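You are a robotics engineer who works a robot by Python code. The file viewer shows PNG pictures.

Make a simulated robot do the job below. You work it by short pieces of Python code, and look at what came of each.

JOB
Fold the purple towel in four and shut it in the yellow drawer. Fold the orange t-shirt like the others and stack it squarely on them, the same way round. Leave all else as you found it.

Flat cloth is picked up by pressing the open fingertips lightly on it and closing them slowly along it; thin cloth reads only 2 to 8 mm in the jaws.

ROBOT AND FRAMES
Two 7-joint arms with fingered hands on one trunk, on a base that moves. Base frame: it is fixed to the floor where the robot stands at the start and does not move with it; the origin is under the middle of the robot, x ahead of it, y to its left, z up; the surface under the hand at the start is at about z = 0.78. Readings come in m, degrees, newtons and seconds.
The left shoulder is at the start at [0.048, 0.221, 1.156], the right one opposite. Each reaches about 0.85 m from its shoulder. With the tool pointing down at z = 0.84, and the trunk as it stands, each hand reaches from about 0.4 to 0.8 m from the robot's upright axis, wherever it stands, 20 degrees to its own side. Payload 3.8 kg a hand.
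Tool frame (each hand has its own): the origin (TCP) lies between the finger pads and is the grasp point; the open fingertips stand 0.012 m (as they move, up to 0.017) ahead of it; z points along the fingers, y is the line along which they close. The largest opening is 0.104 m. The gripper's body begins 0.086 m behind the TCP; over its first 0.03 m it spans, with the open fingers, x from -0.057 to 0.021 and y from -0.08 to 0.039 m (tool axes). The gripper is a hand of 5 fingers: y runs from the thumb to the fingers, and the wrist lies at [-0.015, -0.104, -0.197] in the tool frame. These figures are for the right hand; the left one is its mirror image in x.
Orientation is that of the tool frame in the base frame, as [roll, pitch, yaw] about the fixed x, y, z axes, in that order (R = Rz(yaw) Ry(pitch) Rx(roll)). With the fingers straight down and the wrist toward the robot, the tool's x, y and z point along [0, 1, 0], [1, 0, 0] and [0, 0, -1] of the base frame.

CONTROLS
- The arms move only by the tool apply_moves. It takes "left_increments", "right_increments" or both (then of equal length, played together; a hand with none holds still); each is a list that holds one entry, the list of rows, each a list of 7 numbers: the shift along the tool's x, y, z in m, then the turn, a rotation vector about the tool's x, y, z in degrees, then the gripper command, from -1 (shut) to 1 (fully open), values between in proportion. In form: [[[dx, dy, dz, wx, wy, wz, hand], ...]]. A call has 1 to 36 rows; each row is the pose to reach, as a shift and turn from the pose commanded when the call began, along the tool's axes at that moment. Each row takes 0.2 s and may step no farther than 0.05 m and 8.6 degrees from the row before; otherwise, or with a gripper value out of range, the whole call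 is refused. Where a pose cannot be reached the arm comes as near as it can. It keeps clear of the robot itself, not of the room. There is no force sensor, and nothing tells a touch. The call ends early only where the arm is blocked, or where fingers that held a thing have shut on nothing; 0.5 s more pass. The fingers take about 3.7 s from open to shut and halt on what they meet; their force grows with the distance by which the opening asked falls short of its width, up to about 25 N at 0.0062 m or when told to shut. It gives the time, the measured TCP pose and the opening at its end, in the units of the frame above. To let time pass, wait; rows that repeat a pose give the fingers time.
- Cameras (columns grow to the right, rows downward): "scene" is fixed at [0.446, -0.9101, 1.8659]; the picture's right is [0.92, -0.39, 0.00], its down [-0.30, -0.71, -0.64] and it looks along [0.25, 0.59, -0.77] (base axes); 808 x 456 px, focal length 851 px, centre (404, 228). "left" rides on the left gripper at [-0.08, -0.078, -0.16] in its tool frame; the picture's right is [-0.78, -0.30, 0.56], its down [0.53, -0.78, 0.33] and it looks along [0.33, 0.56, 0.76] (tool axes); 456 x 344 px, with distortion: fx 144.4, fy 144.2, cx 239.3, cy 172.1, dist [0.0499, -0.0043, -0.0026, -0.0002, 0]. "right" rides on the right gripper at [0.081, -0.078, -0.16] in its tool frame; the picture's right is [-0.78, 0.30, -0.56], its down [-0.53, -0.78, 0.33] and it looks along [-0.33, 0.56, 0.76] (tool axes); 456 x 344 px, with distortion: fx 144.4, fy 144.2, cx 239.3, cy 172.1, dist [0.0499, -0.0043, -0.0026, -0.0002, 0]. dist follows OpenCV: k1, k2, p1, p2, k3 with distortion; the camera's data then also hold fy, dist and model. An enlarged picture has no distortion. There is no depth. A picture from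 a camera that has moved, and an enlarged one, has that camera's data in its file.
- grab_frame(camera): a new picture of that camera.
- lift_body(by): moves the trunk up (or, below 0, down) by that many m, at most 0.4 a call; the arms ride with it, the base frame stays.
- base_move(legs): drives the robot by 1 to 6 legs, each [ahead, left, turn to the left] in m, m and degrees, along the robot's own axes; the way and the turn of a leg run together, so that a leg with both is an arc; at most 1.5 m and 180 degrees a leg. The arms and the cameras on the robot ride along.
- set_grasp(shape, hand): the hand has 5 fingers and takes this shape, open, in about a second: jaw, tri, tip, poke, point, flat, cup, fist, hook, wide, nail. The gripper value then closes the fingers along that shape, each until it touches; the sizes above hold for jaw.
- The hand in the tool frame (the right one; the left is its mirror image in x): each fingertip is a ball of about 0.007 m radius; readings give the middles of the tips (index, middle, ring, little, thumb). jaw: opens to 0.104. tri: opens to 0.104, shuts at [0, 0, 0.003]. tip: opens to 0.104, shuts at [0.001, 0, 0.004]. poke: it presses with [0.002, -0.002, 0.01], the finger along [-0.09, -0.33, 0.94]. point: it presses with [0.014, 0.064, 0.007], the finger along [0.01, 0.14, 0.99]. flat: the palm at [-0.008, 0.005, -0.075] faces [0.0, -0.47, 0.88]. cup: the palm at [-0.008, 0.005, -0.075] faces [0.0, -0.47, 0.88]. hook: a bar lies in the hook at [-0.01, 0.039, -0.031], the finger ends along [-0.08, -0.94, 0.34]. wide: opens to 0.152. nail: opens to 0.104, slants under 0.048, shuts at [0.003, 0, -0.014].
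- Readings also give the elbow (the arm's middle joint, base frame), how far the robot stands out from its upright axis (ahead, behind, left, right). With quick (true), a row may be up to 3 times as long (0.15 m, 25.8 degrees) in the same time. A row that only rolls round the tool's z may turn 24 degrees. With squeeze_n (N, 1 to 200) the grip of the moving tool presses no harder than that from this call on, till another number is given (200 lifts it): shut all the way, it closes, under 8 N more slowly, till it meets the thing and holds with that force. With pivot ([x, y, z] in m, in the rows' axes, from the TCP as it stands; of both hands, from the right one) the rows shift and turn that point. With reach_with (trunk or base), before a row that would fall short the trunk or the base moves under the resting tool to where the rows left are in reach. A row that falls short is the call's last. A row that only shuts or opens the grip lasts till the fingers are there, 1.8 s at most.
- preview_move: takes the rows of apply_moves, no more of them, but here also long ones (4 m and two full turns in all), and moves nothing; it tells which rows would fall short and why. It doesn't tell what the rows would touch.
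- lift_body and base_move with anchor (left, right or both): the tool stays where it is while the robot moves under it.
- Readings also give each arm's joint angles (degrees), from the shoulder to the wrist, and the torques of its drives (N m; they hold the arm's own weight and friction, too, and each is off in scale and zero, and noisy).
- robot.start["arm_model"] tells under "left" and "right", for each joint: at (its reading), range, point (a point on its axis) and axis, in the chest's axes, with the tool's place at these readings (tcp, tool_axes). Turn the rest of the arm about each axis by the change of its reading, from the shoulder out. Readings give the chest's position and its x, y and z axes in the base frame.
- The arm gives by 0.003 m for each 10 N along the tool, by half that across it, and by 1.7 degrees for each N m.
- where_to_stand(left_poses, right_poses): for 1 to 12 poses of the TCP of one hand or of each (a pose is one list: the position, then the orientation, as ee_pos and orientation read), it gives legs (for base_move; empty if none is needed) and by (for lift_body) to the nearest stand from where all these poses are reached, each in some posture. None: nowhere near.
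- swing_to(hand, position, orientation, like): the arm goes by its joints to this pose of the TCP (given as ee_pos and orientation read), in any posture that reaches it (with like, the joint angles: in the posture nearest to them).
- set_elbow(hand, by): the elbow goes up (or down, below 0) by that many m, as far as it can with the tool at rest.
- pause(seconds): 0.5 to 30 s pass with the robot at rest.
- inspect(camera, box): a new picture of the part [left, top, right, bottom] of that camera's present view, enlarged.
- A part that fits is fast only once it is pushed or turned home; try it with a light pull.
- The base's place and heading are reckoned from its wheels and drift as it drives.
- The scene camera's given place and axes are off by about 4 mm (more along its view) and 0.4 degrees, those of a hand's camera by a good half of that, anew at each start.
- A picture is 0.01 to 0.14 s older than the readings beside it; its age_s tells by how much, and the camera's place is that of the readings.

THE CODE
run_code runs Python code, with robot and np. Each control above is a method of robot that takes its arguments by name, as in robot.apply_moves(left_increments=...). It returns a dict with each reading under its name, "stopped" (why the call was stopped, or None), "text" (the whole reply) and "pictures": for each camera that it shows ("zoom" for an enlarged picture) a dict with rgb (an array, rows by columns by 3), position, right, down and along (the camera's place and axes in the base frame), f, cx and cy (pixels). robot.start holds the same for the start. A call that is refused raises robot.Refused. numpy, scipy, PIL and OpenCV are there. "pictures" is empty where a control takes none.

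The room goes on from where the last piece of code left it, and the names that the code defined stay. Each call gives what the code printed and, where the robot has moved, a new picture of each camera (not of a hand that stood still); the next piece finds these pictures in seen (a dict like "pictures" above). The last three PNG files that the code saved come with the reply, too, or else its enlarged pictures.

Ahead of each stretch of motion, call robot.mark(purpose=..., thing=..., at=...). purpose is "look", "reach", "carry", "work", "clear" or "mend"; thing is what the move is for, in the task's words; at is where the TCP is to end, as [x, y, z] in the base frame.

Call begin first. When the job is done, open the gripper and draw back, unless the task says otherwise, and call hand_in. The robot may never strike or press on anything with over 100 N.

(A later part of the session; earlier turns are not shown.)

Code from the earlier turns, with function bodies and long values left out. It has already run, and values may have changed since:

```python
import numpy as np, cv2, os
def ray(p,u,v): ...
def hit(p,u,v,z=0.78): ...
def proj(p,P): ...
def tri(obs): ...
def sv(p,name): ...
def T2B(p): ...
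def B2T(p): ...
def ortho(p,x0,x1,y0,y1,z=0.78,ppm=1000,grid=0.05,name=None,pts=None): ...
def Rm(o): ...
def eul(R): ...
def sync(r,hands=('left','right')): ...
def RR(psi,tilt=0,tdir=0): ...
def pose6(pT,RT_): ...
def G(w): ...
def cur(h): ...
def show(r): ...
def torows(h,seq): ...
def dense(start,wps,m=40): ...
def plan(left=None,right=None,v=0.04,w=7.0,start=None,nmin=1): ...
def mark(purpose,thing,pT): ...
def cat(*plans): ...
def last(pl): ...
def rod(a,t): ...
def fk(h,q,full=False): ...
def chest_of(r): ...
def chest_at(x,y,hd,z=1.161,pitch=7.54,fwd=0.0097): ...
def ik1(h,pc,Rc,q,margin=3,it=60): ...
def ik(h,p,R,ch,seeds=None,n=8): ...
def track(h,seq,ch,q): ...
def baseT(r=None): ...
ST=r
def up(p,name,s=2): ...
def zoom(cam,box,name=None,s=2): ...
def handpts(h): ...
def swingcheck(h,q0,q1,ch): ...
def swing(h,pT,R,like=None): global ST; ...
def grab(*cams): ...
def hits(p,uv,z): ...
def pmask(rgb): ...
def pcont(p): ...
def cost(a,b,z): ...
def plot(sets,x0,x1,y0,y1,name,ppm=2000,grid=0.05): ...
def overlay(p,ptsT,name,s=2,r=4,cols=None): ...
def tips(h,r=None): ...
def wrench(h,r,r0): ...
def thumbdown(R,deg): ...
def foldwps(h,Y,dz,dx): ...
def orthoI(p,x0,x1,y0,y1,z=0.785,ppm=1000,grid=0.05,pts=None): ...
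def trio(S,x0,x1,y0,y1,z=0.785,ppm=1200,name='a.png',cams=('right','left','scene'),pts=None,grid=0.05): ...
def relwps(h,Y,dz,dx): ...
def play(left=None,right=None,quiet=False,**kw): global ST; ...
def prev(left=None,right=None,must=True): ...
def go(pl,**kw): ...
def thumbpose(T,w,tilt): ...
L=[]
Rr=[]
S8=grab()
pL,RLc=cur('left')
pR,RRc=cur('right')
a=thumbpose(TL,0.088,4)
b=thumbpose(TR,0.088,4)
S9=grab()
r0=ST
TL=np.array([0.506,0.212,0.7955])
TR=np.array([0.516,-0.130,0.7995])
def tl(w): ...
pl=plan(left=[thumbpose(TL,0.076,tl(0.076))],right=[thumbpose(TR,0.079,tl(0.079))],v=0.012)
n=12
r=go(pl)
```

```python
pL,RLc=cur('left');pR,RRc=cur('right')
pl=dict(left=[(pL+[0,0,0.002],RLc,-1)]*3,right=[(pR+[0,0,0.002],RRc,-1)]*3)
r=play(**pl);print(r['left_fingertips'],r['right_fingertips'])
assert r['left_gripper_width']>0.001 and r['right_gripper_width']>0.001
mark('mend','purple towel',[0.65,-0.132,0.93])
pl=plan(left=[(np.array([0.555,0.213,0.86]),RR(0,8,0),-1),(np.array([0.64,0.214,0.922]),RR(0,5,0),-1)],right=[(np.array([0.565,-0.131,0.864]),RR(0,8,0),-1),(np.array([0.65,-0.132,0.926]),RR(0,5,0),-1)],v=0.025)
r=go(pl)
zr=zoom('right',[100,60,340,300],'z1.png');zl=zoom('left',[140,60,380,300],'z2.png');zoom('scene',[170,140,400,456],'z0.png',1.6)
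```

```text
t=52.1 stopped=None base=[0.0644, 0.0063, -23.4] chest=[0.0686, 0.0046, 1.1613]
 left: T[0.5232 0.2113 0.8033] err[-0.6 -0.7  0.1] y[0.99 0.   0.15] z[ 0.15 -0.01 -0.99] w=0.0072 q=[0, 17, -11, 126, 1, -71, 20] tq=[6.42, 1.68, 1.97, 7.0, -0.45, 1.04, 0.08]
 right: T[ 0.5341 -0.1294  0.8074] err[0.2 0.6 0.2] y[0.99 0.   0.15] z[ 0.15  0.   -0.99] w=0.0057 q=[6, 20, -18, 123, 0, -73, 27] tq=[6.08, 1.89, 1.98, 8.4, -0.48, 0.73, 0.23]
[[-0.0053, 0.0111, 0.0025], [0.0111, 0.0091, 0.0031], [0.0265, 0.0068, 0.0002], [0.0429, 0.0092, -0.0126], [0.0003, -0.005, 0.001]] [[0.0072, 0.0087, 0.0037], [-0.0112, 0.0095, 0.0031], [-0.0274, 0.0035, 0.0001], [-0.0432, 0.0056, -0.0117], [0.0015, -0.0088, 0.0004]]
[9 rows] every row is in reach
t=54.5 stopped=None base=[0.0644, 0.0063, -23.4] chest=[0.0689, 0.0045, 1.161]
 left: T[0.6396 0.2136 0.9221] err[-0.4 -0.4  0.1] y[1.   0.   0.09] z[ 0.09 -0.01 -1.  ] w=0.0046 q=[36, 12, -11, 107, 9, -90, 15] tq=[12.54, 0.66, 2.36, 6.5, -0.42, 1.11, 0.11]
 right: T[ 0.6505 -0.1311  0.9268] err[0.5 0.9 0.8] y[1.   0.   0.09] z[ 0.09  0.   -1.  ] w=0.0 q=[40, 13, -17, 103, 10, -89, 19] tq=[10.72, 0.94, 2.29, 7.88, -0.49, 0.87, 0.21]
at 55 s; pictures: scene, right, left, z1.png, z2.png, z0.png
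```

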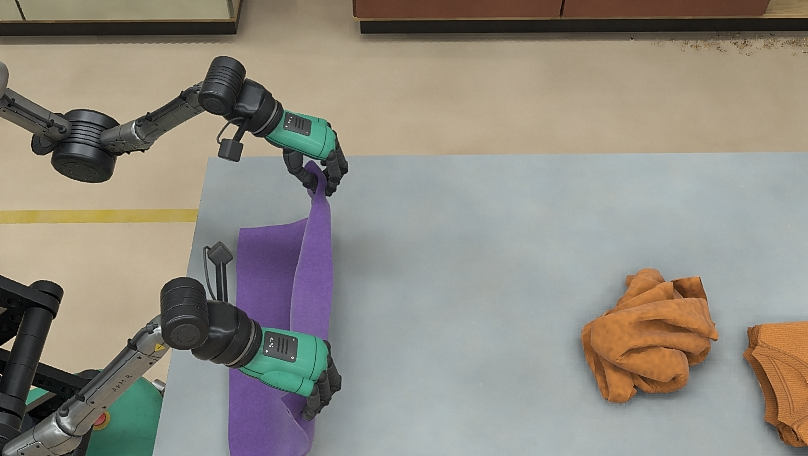

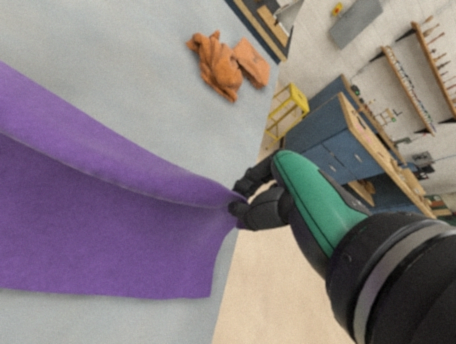

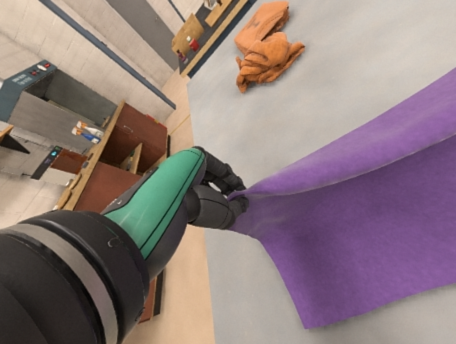

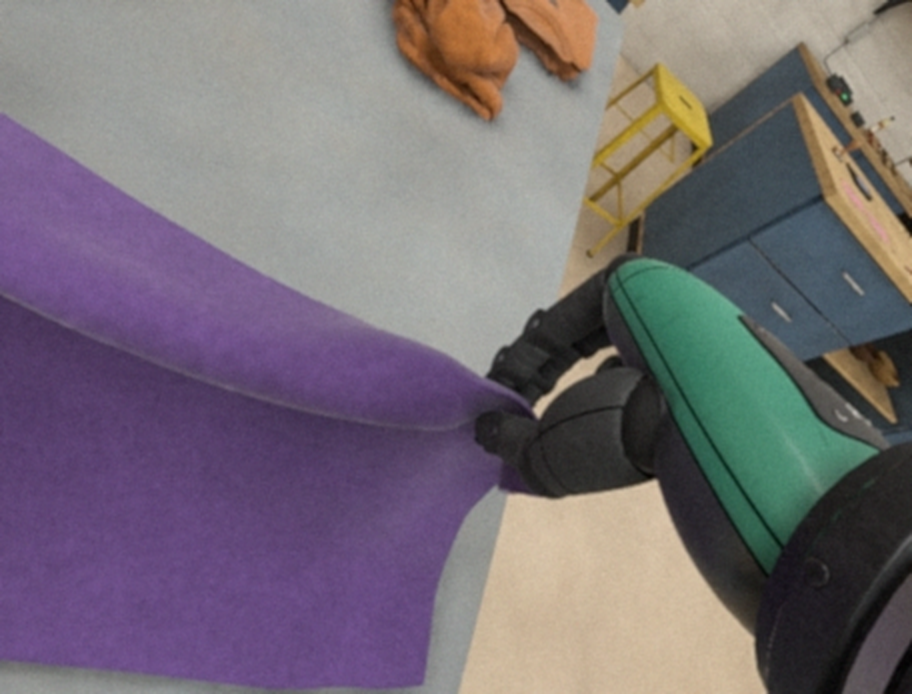

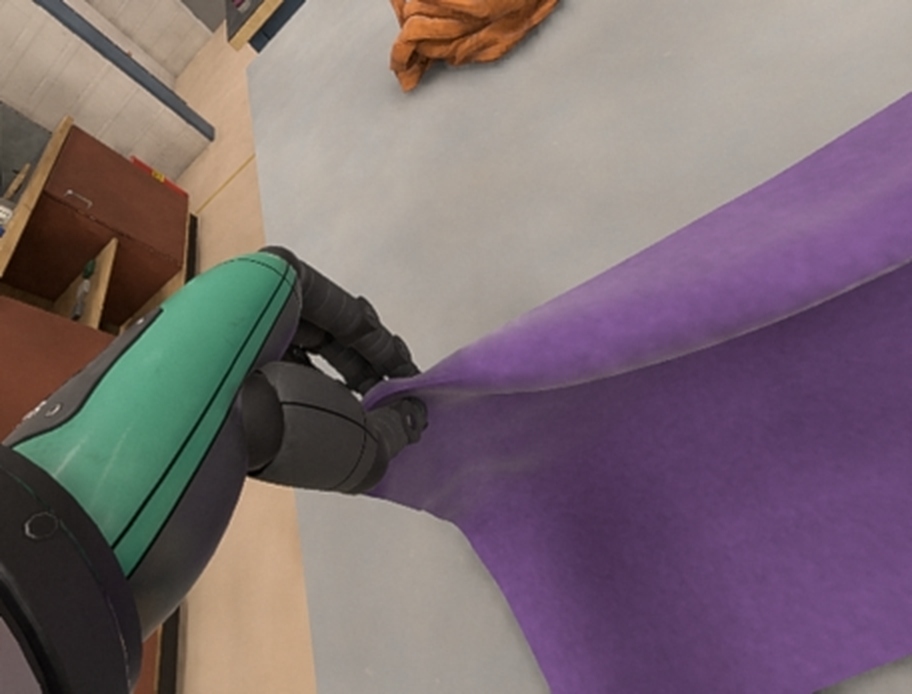

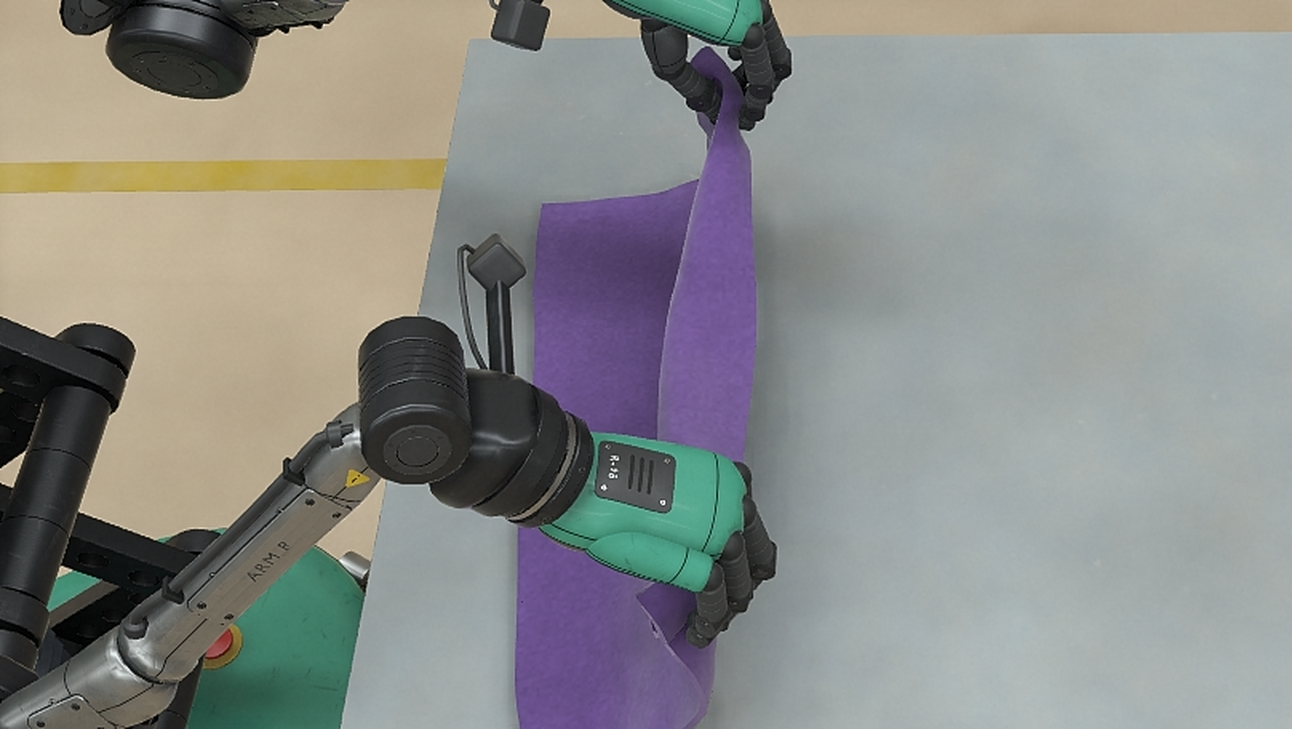

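```python
S10=dict(seen);print(ST['left_fingertips'],ST['right_fingertips'])
trio(S10,0.44,0.74,-0.24,0.32,z=0.787,ppm=1500)
zoom('scene',[270,370,350,450],'z0.png',1);zoom('right',[215,175,275,235],'z1.png',1.5)
```

```text
[[-0.0042, 0.0111, 0.0048], [0.012, 0.0086, 0.0032], [0.0267, 0.0042, 0.0003], [0.0428, 0.0063, -0.0116], [-0.0009, -0.0041, 0.0011]] [[0.0065, 0.0099, 0.005], [-0.0102, 0.0073, 0.005], [-0.0282, -0.0006, 0.0011], [-0.0429, 0.002, -0.0123], [-0.0003, -0.0093, 0.0031]]
at 55 s; pictures: a.png, z0.png, z1.png
```

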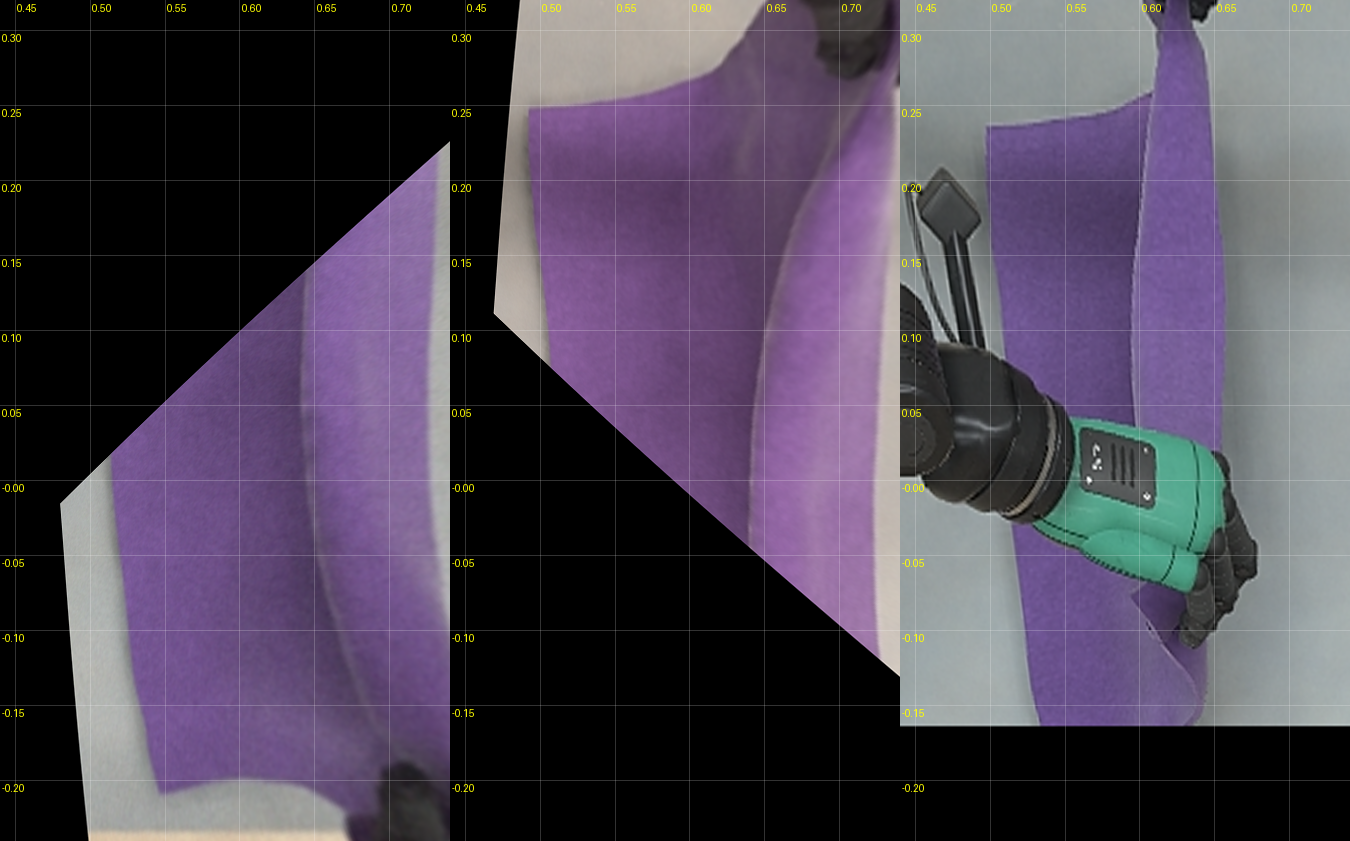

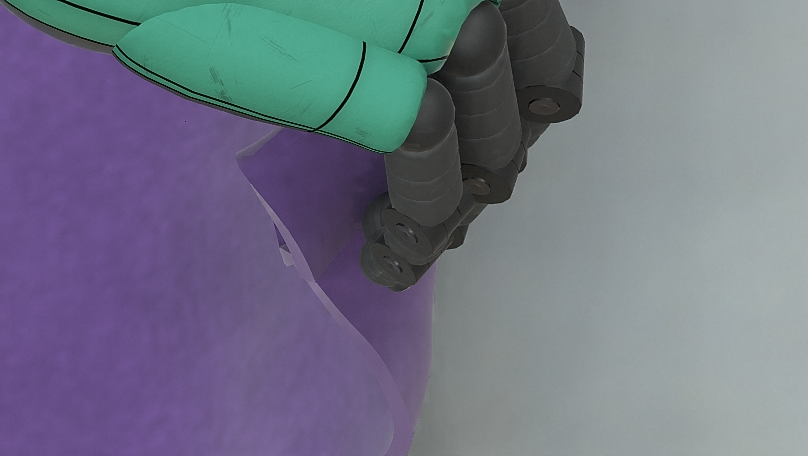

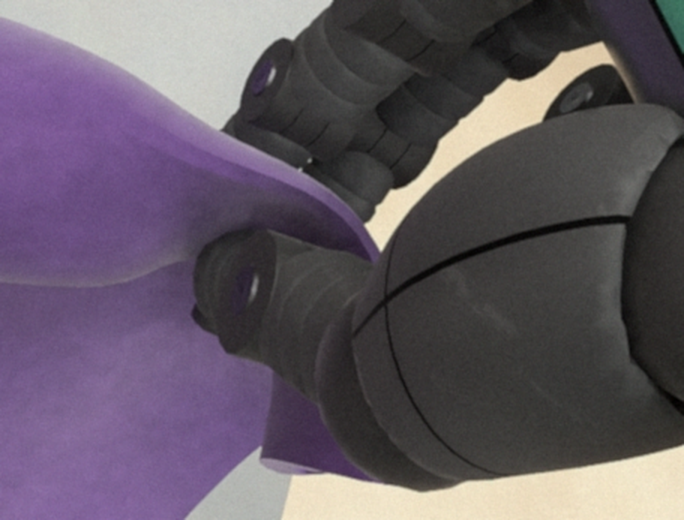

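```python
mark('work','purple towel',[0.575,-0.155,0.82])
pl=plan(left=[(np.array([0.615,0.221,0.917]),RR(6,15,6),-1),(np.array([0.565,0.214,0.885]),RR(6,35,6),-1)],right=[(np.array([0.65,-0.146,0.915]),RR(6,15,6),-1),(np.array([0.614,-0.153,0.884]),RR(6,35,6),-1)],v=0.018,w=5)
r=go(pl);print(ST['left_fingertips'],ST['right_fingertips'])
zr=zoom('right',[100,60,340,300],'z1.png');zl=zoom('left',[140,60,380,300],'z2.png');zoom('scene',[170,140,400,456],'z0.png',1.6)
```

```text
[8 rows] every row is in reach
t=56.7 stopped=None base=[0.0644, 0.0063, -23.4] chest=[0.0688, 0.0045, 1.161]
 left: T[0.5648 0.2122 0.8862] err[-0.2 -1.8  1.2] y[0.82 0.09 0.57] z[ 0.57  0.06 -0.82] w=0.0042 q=[-3, 16, -14, 130, -22, -52, 34] tq=[5.15, 1.23, 3.5, 7.32, -1.43, 0.75, 0.0]
 right: T[ 0.6137 -0.1504  0.8852] err[-0.3  2.6  1.2] y[0.81 0.09 0.58] z[ 0.58  0.07 -0.82] w=0.0 q=[6, 19, -10, 120, 2, -44, 17] tq=[6.66, 2.9, 3.9, 7.73, -1.2, 0.93, 0.1]
[[-0.0055, 0.0124, 0.0045], [0.012, 0.0088, 0.0046], [0.0267, 0.0042, 0.0003], [0.0428, 0.0063, -0.0116], [-0.001, -0.0027, 0.0008]] [[0.0059, 0.0102, 0.0049], [-0.0102, 0.0091, 0.0051], [-0.0282, -0.0006, 0.0011], [-0.0429, 0.002, -0.0123], [0.0008, -0.0066, 0.002]]
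at 57 s; pictures: scene, right, left, z1.png, z2.png, z0.png
```

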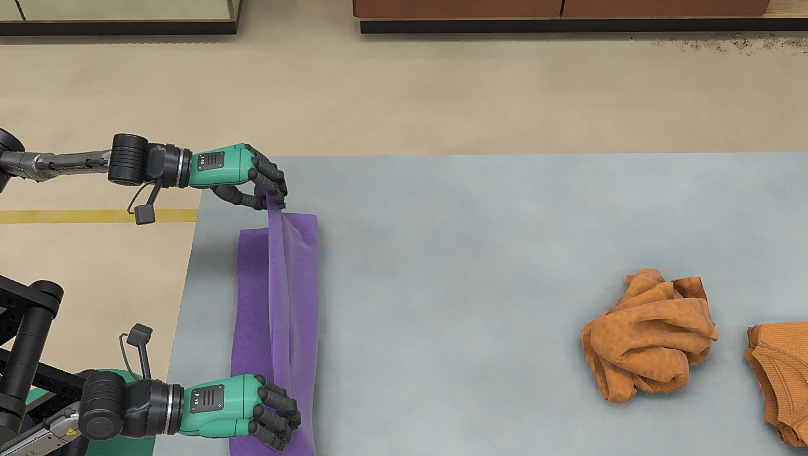

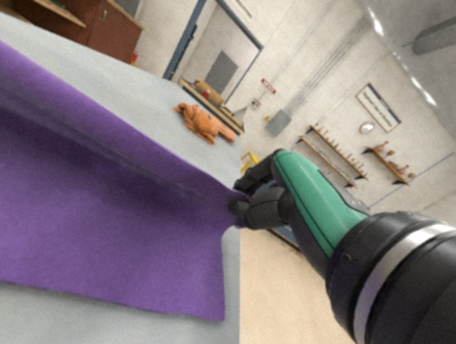

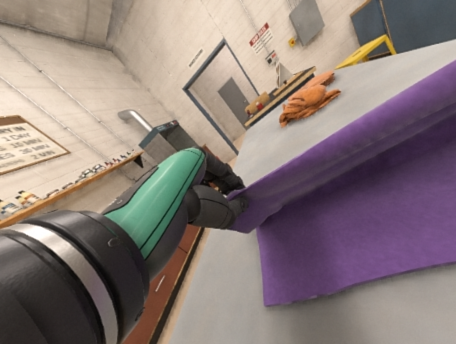

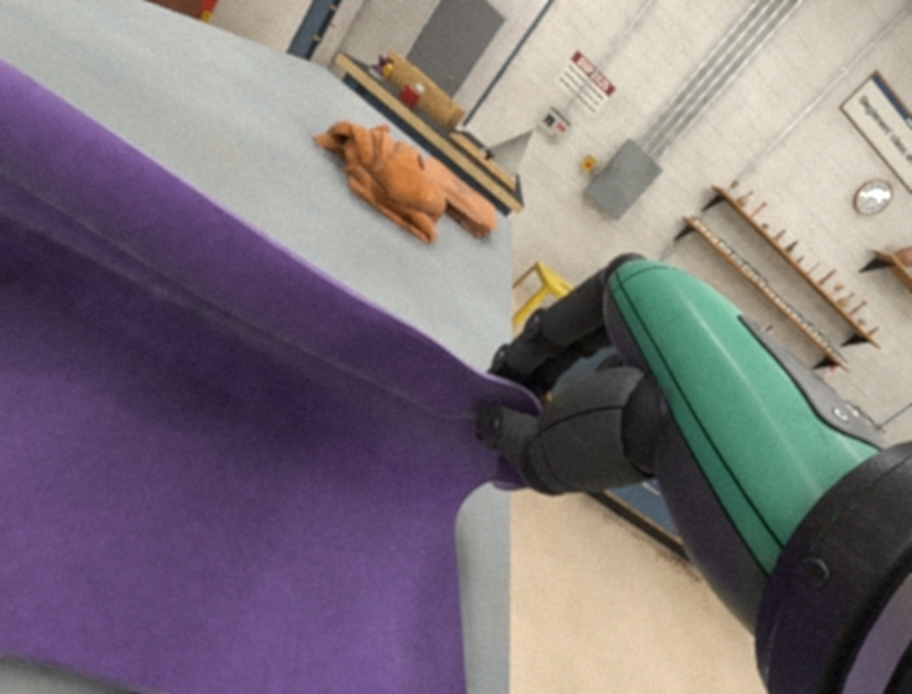

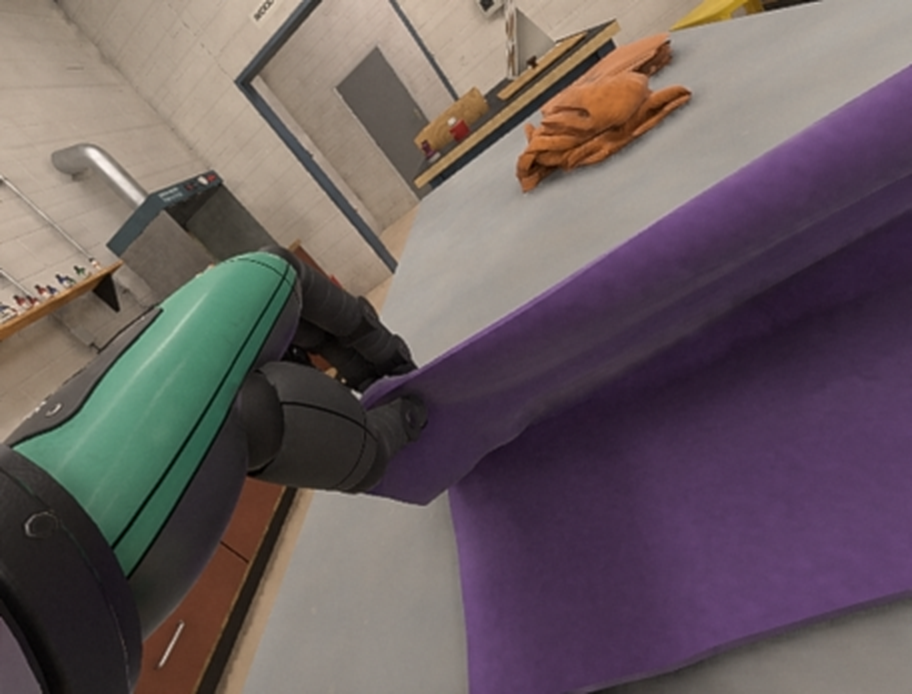

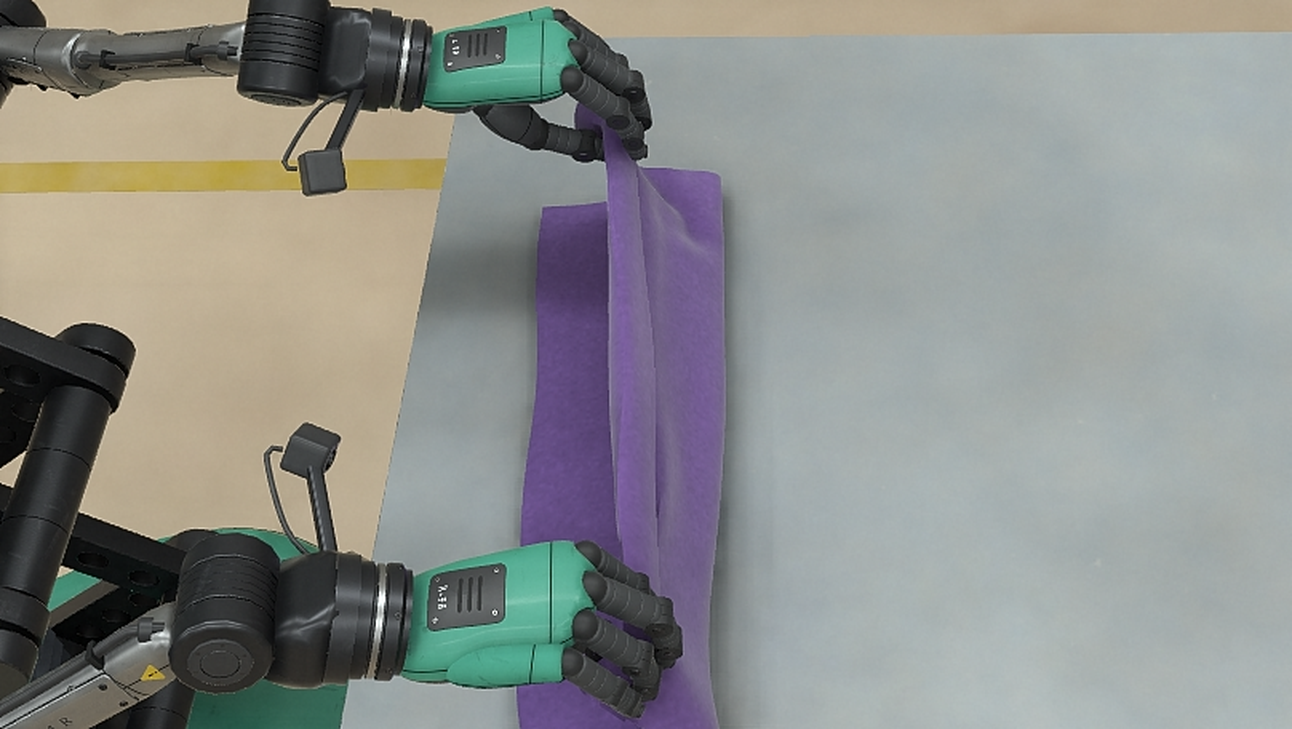

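```python
pl=plan(left=[(np.array([0.538,0.209,0.85]),RR(6,43,6),-1),(np.array([0.522,0.207,0.813]),RR(6,48,6),-1)],right=[(np.array([0.588,-0.153,0.852]),RR(6,43,6),-1),(np.array([0.573,-0.154,0.817]),RR(6,48,6),-1)],v=0.018,w=5)
r=go(pl)
zr=zoom('right',[140,110,320,290],'z1.png');zl=zoom('left',[160,110,340,290],'z2.png');zoom('scene',[170,170,400,456],'z0.png',1.6)
```

```text
[6 rows] every row is in reach
t=58.6 stopped=None base=[0.0644, 0.0063, -23.4] chest=[0.0687, 0.0048, 1.1614]
 left: T[0.5216 0.206  0.8133] err[-0.4 -1.   0.3] y[0.66 0.08 0.74] z[ 0.74  0.08 -0.67] w=0.0042 q=[-21, 10, -14, 121, -73, -25, 76] tq=[2.85, 0.03, 1.31, 7.61, -0.68, 0.0, -0.01]
 right: T[ 0.5729 -0.1529  0.8173] err[-0.1  1.1  0.3] y[0.66 0.07 0.75] z[ 0.74  0.08 -0.67] w=0.0 q=[-11, 11, -6, 114, -10, -10, 18] tq=[3.86, 1.39, 1.82, 9.7, -0.32, 1.02, 0.2]
at 59 s; pictures: scene, right, left, z1.png, z2.png, z0.png
```

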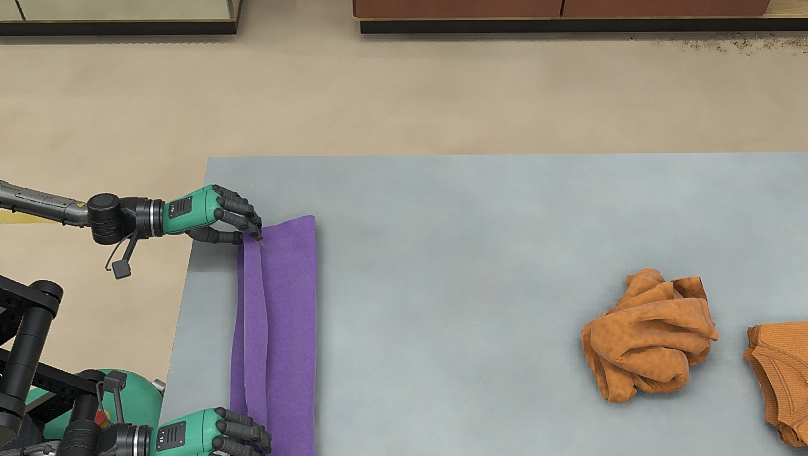

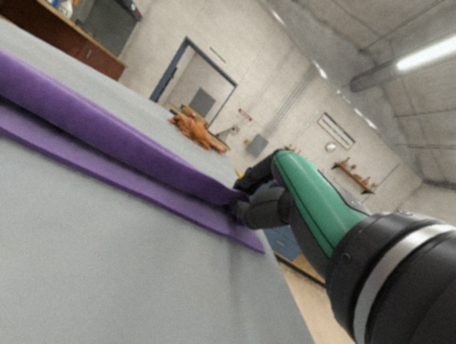

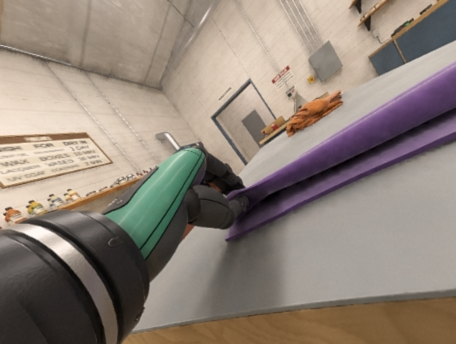

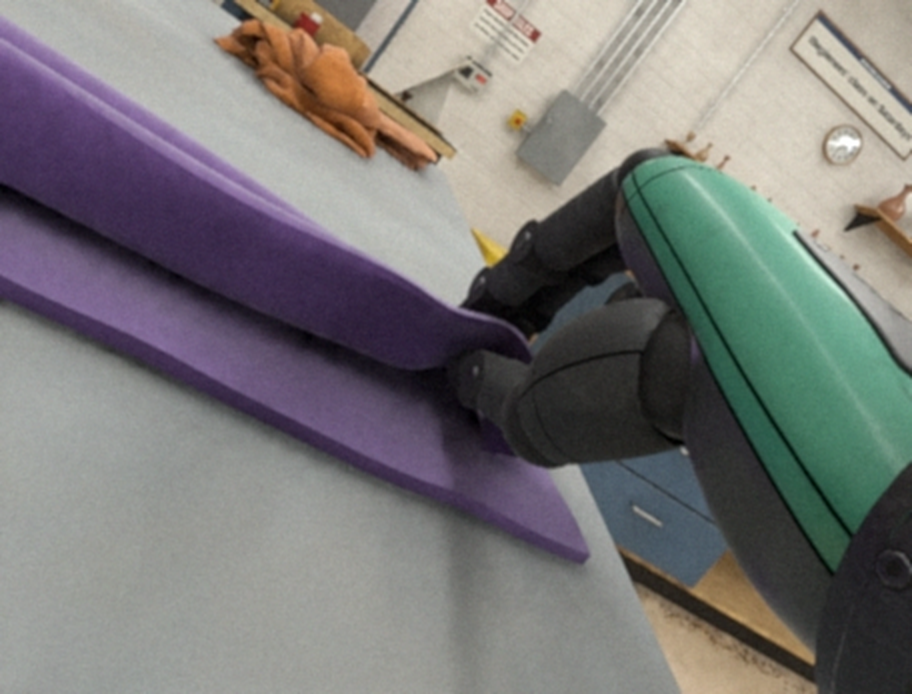

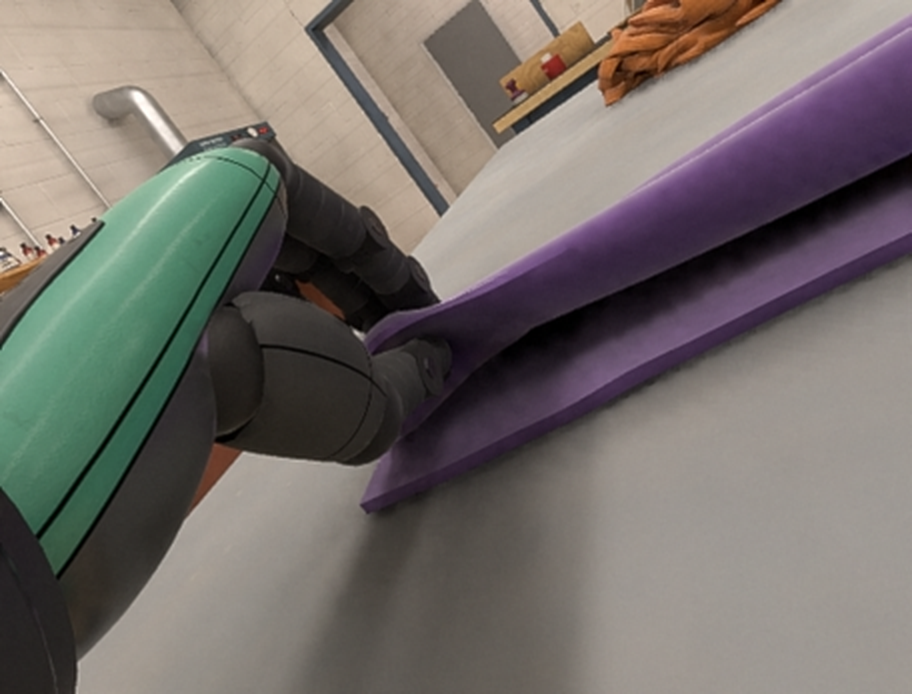

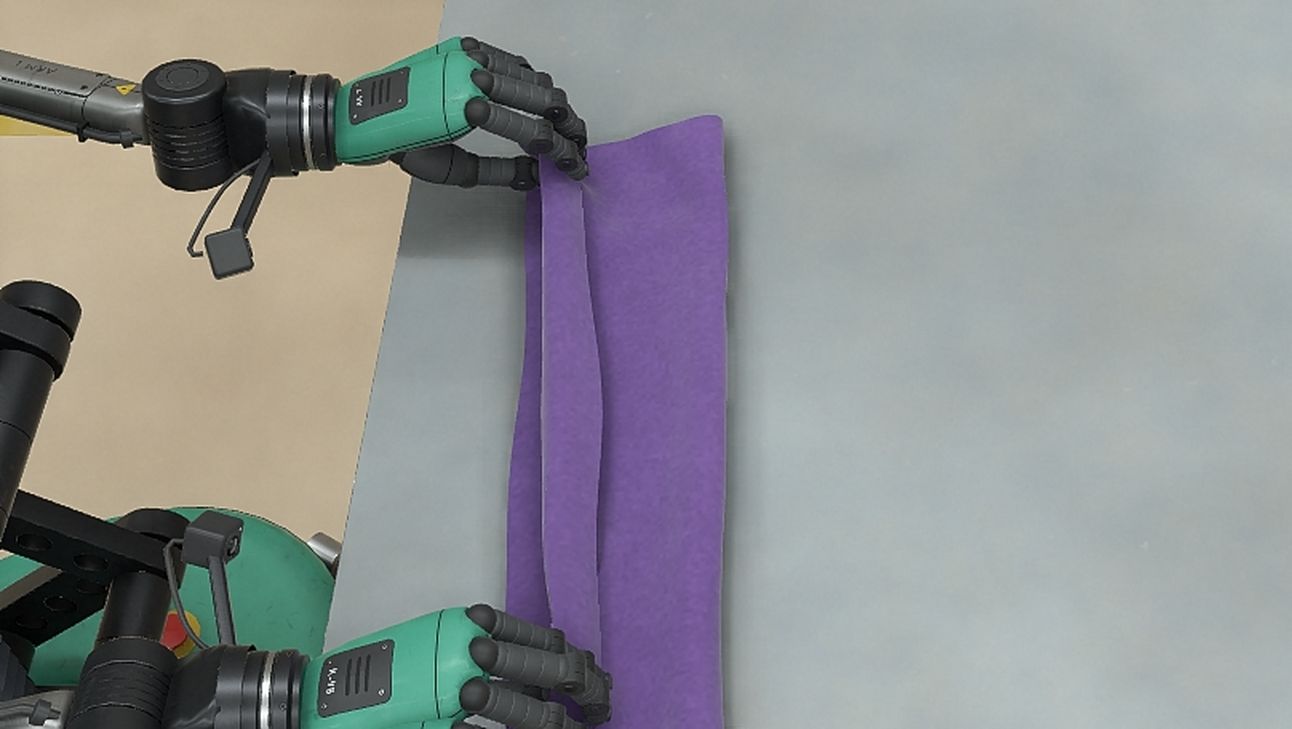

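```python
zs_=zoom('scene',[170,170,400,456])
orthoI(zs_,0.44,0.74,-0.17,0.30,z=0.80,ppm=2000,grid=0.02).save('a.png')
```

```text
at 59 s; pictures: a.png
```

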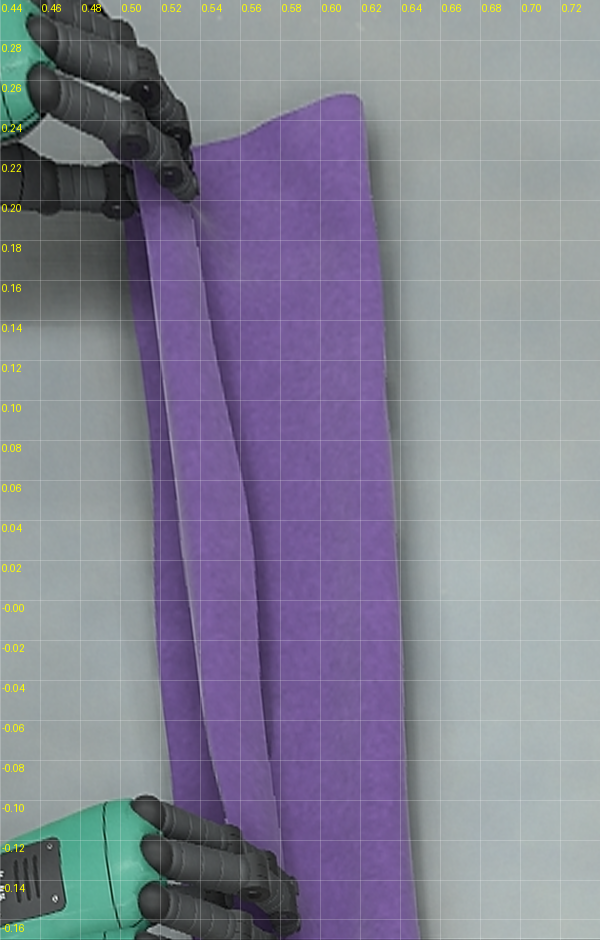

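```python
mark('mend','purple towel',[0.562,-0.154,0.817])
up_=plan(left=[(np.array([0.585,0.214,0.885]),RR(6,32,6),-1),(np.array([0.652,0.221,0.922]),RR(6,15,6),-1)],right=[(np.array([0.625,-0.148,0.885]),RR(6,32,6),-1),(np.array([0.686,-0.142,0.921]),RR(6,15,6),-1)],v=0.03,w=7)
r=go(up_)
zs_=zoom('scene',[170,140,400,456],'z0.png',1.6)
S11=grab('left','right');S11['scene']=zs_
trio(S11,0.44,0.74,-0.24,0.32,z=0.787,ppm=1500)
```

```text
[7 rows] every row is in reach
t=60.8 stopped=None base=[0.0644, 0.0063, -23.4] chest=[0.0688, 0.0048, 1.1605]
 left: T[0.651  0.2199 0.9228] err[-1.  -1.1  0.8] y[0.96 0.1  0.26] z[ 0.26  0.03 -0.97] w=0.0042 q=[32, 19, -17, 110, 4, -81, 27] tq=[12.63, 2.11, 4.06, 5.56, -1.12, 0.8, 0.05]
 right: T[ 0.6853 -0.1404  0.9222] err[-0.7  1.6  1.2] y[0.96 0.11 0.26] z[ 0.26  0.03 -0.97] w=0.0 q=[37, 16, -16, 101, 14, -73, 13] tq=[10.72, 2.16, 3.32, 7.7, -1.05, 0.9, 0.15]
at 61 s; pictures: scene, right, left, z0.png, a.png
```

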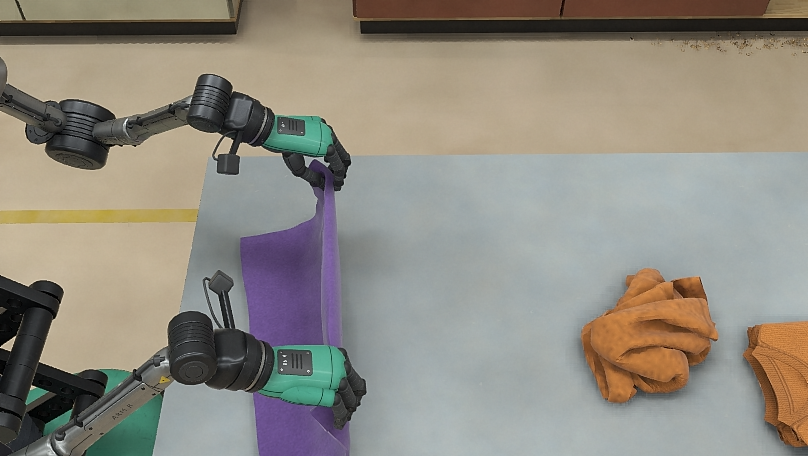

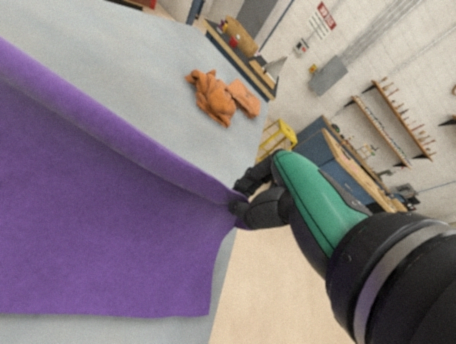

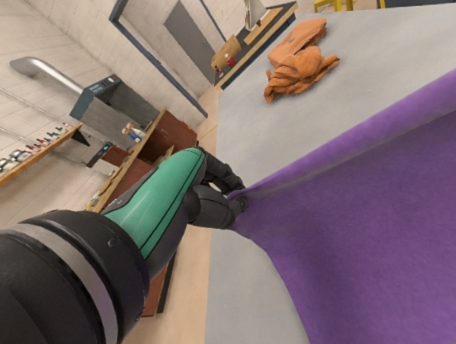

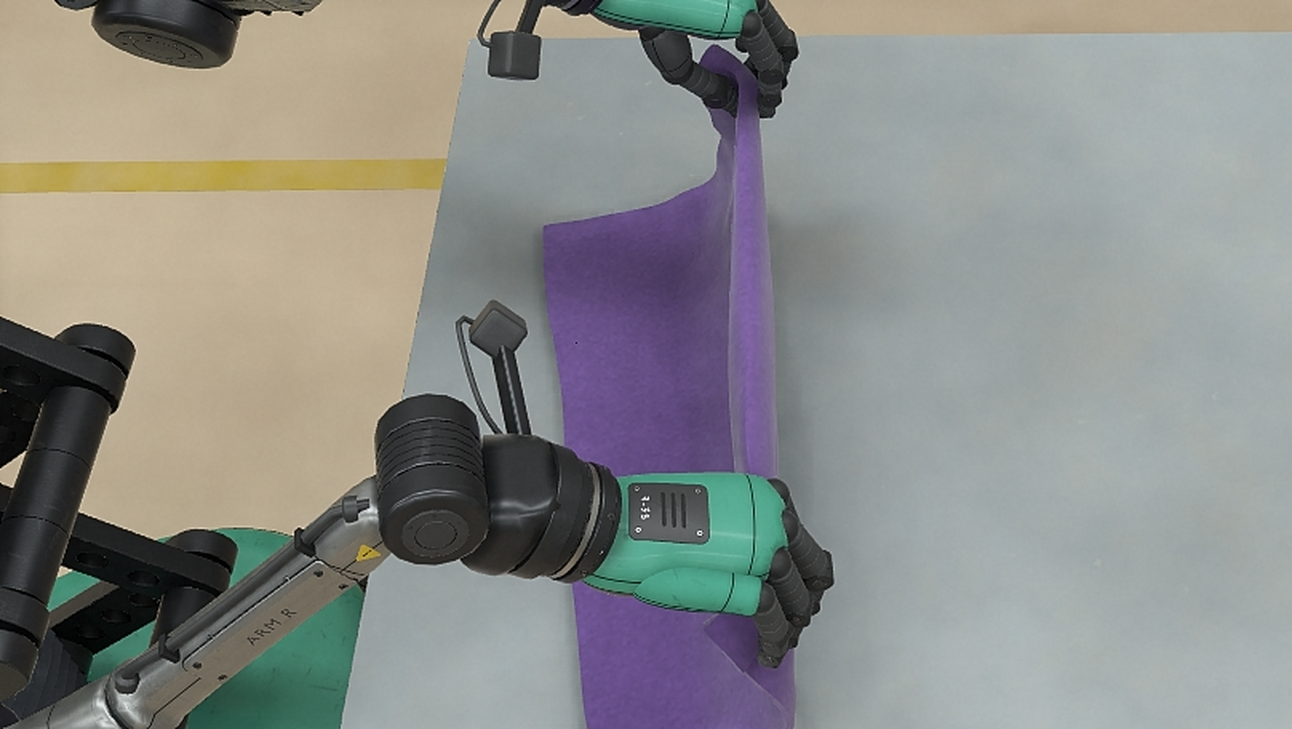

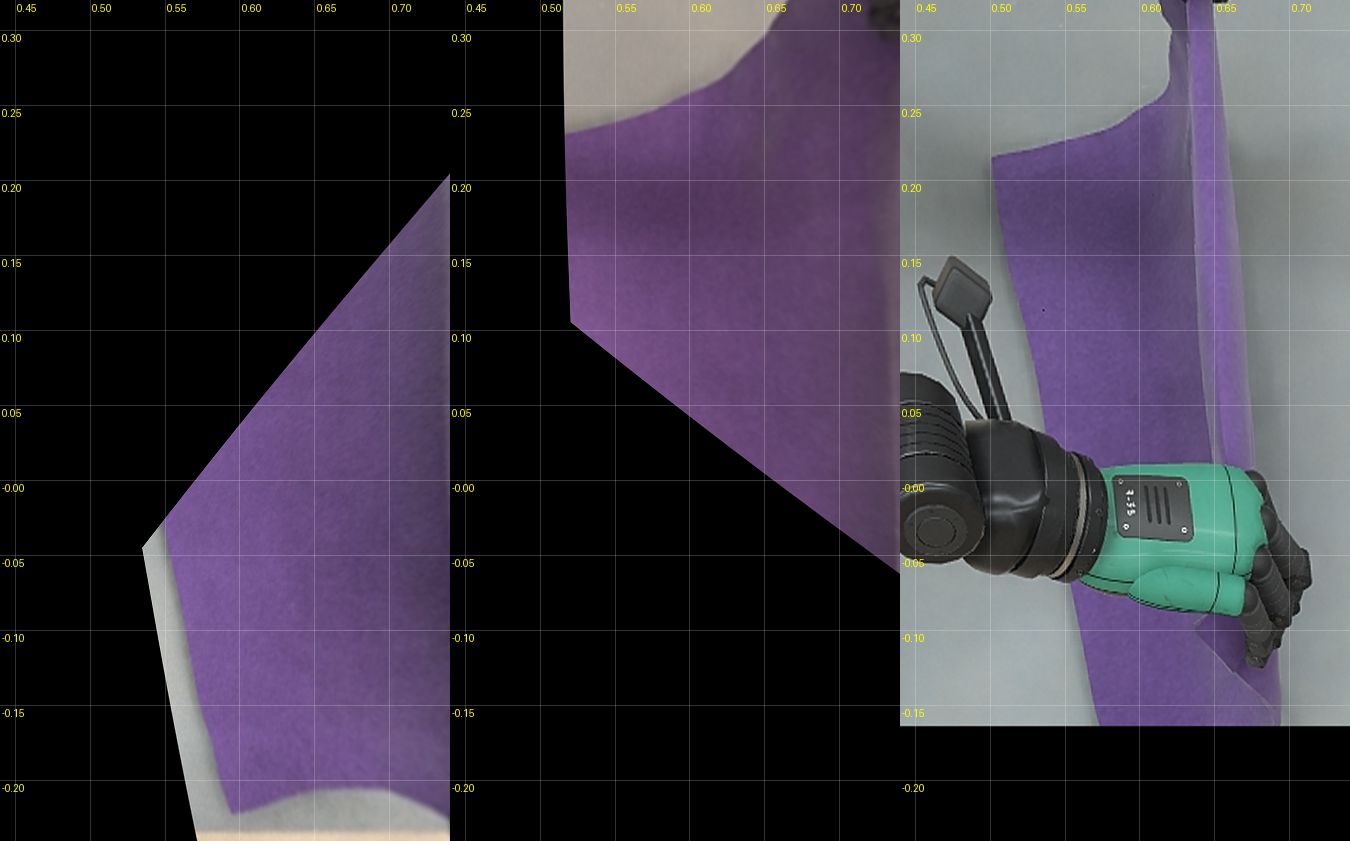

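```python
za=zoom('scene',[285,380,375,456],'z0.png',1.5);zb=zoom('right',[190,165,290,265],'z1.png',2);zc=zoom('scene',[270,140,370,240],'z2.png',1.5)
```

```text
at 61 s; pictures: z0.png, z1.png, z2.png
```

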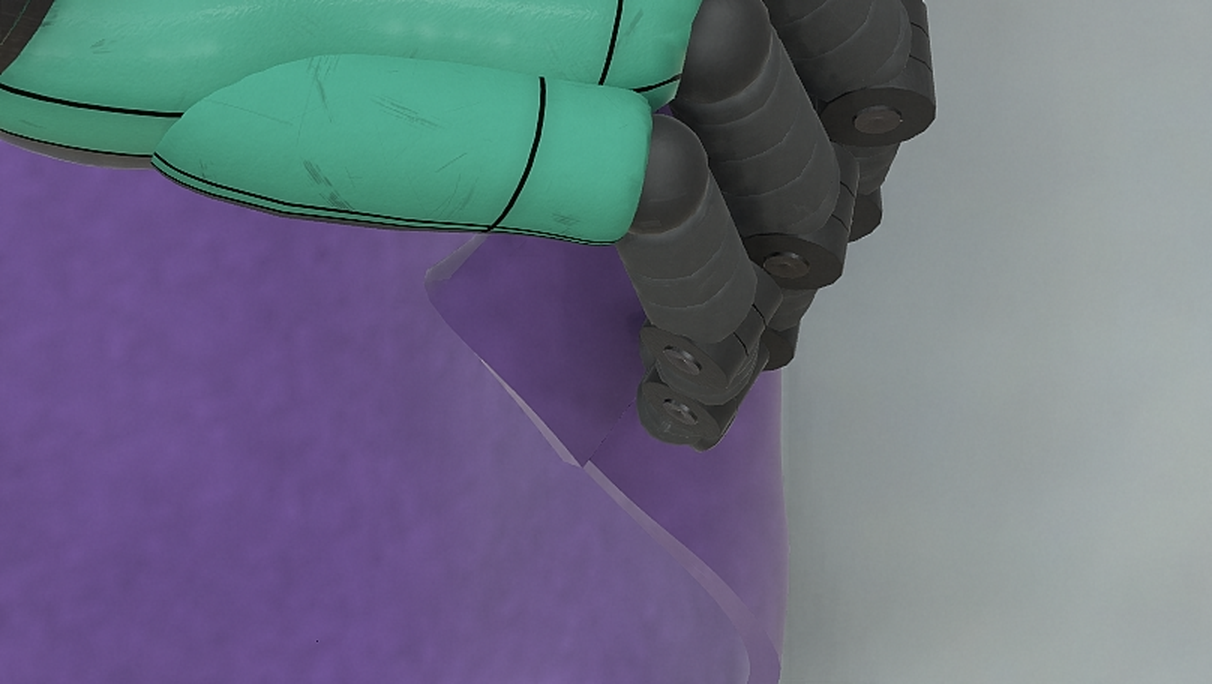

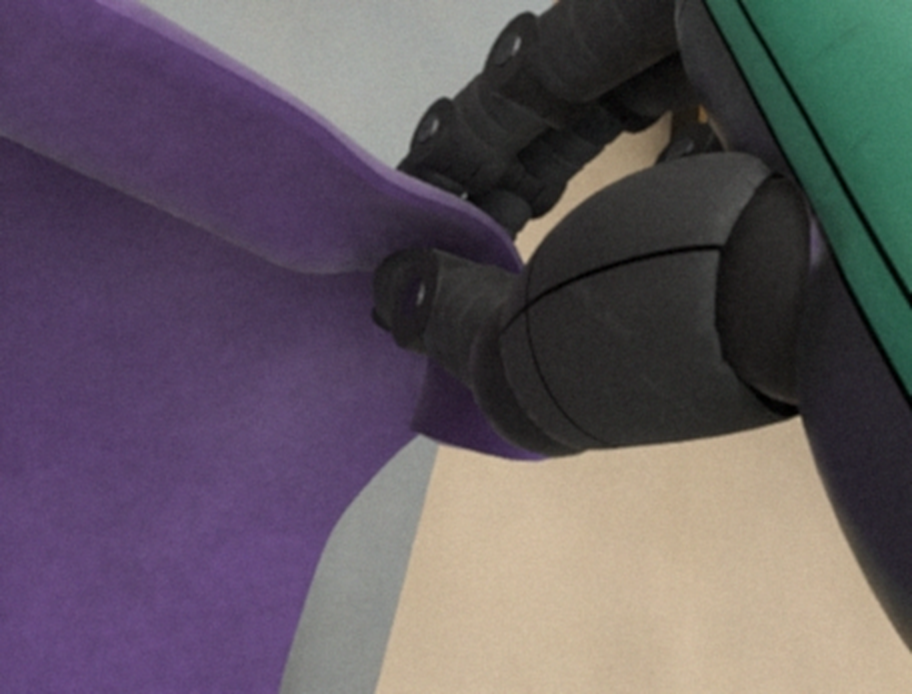

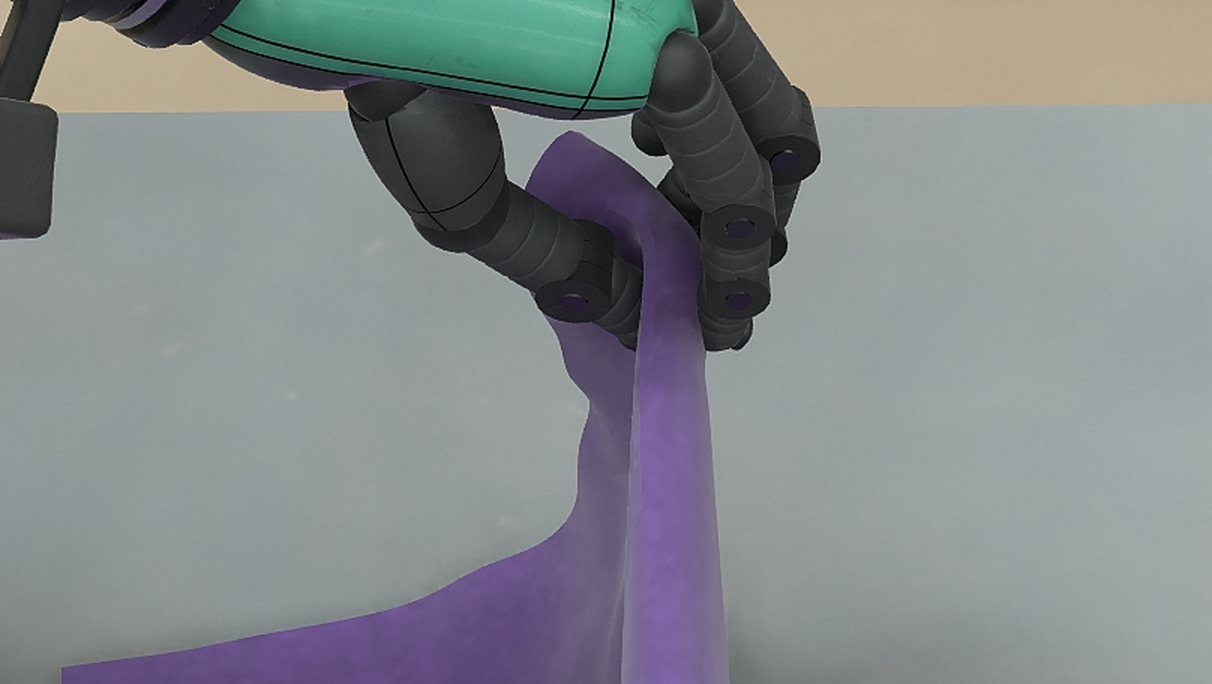

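```python
zd=zoom('left',[205,160,305,250],'z0.png',2);ze=zoom('scene',[295,170,365,300],'z1.png',2);zf=zoom('right',[20,60,260,330],'z2.png',2.5)
```

```text
at 61 s; pictures: z0.png, z1.png, z2.png
```

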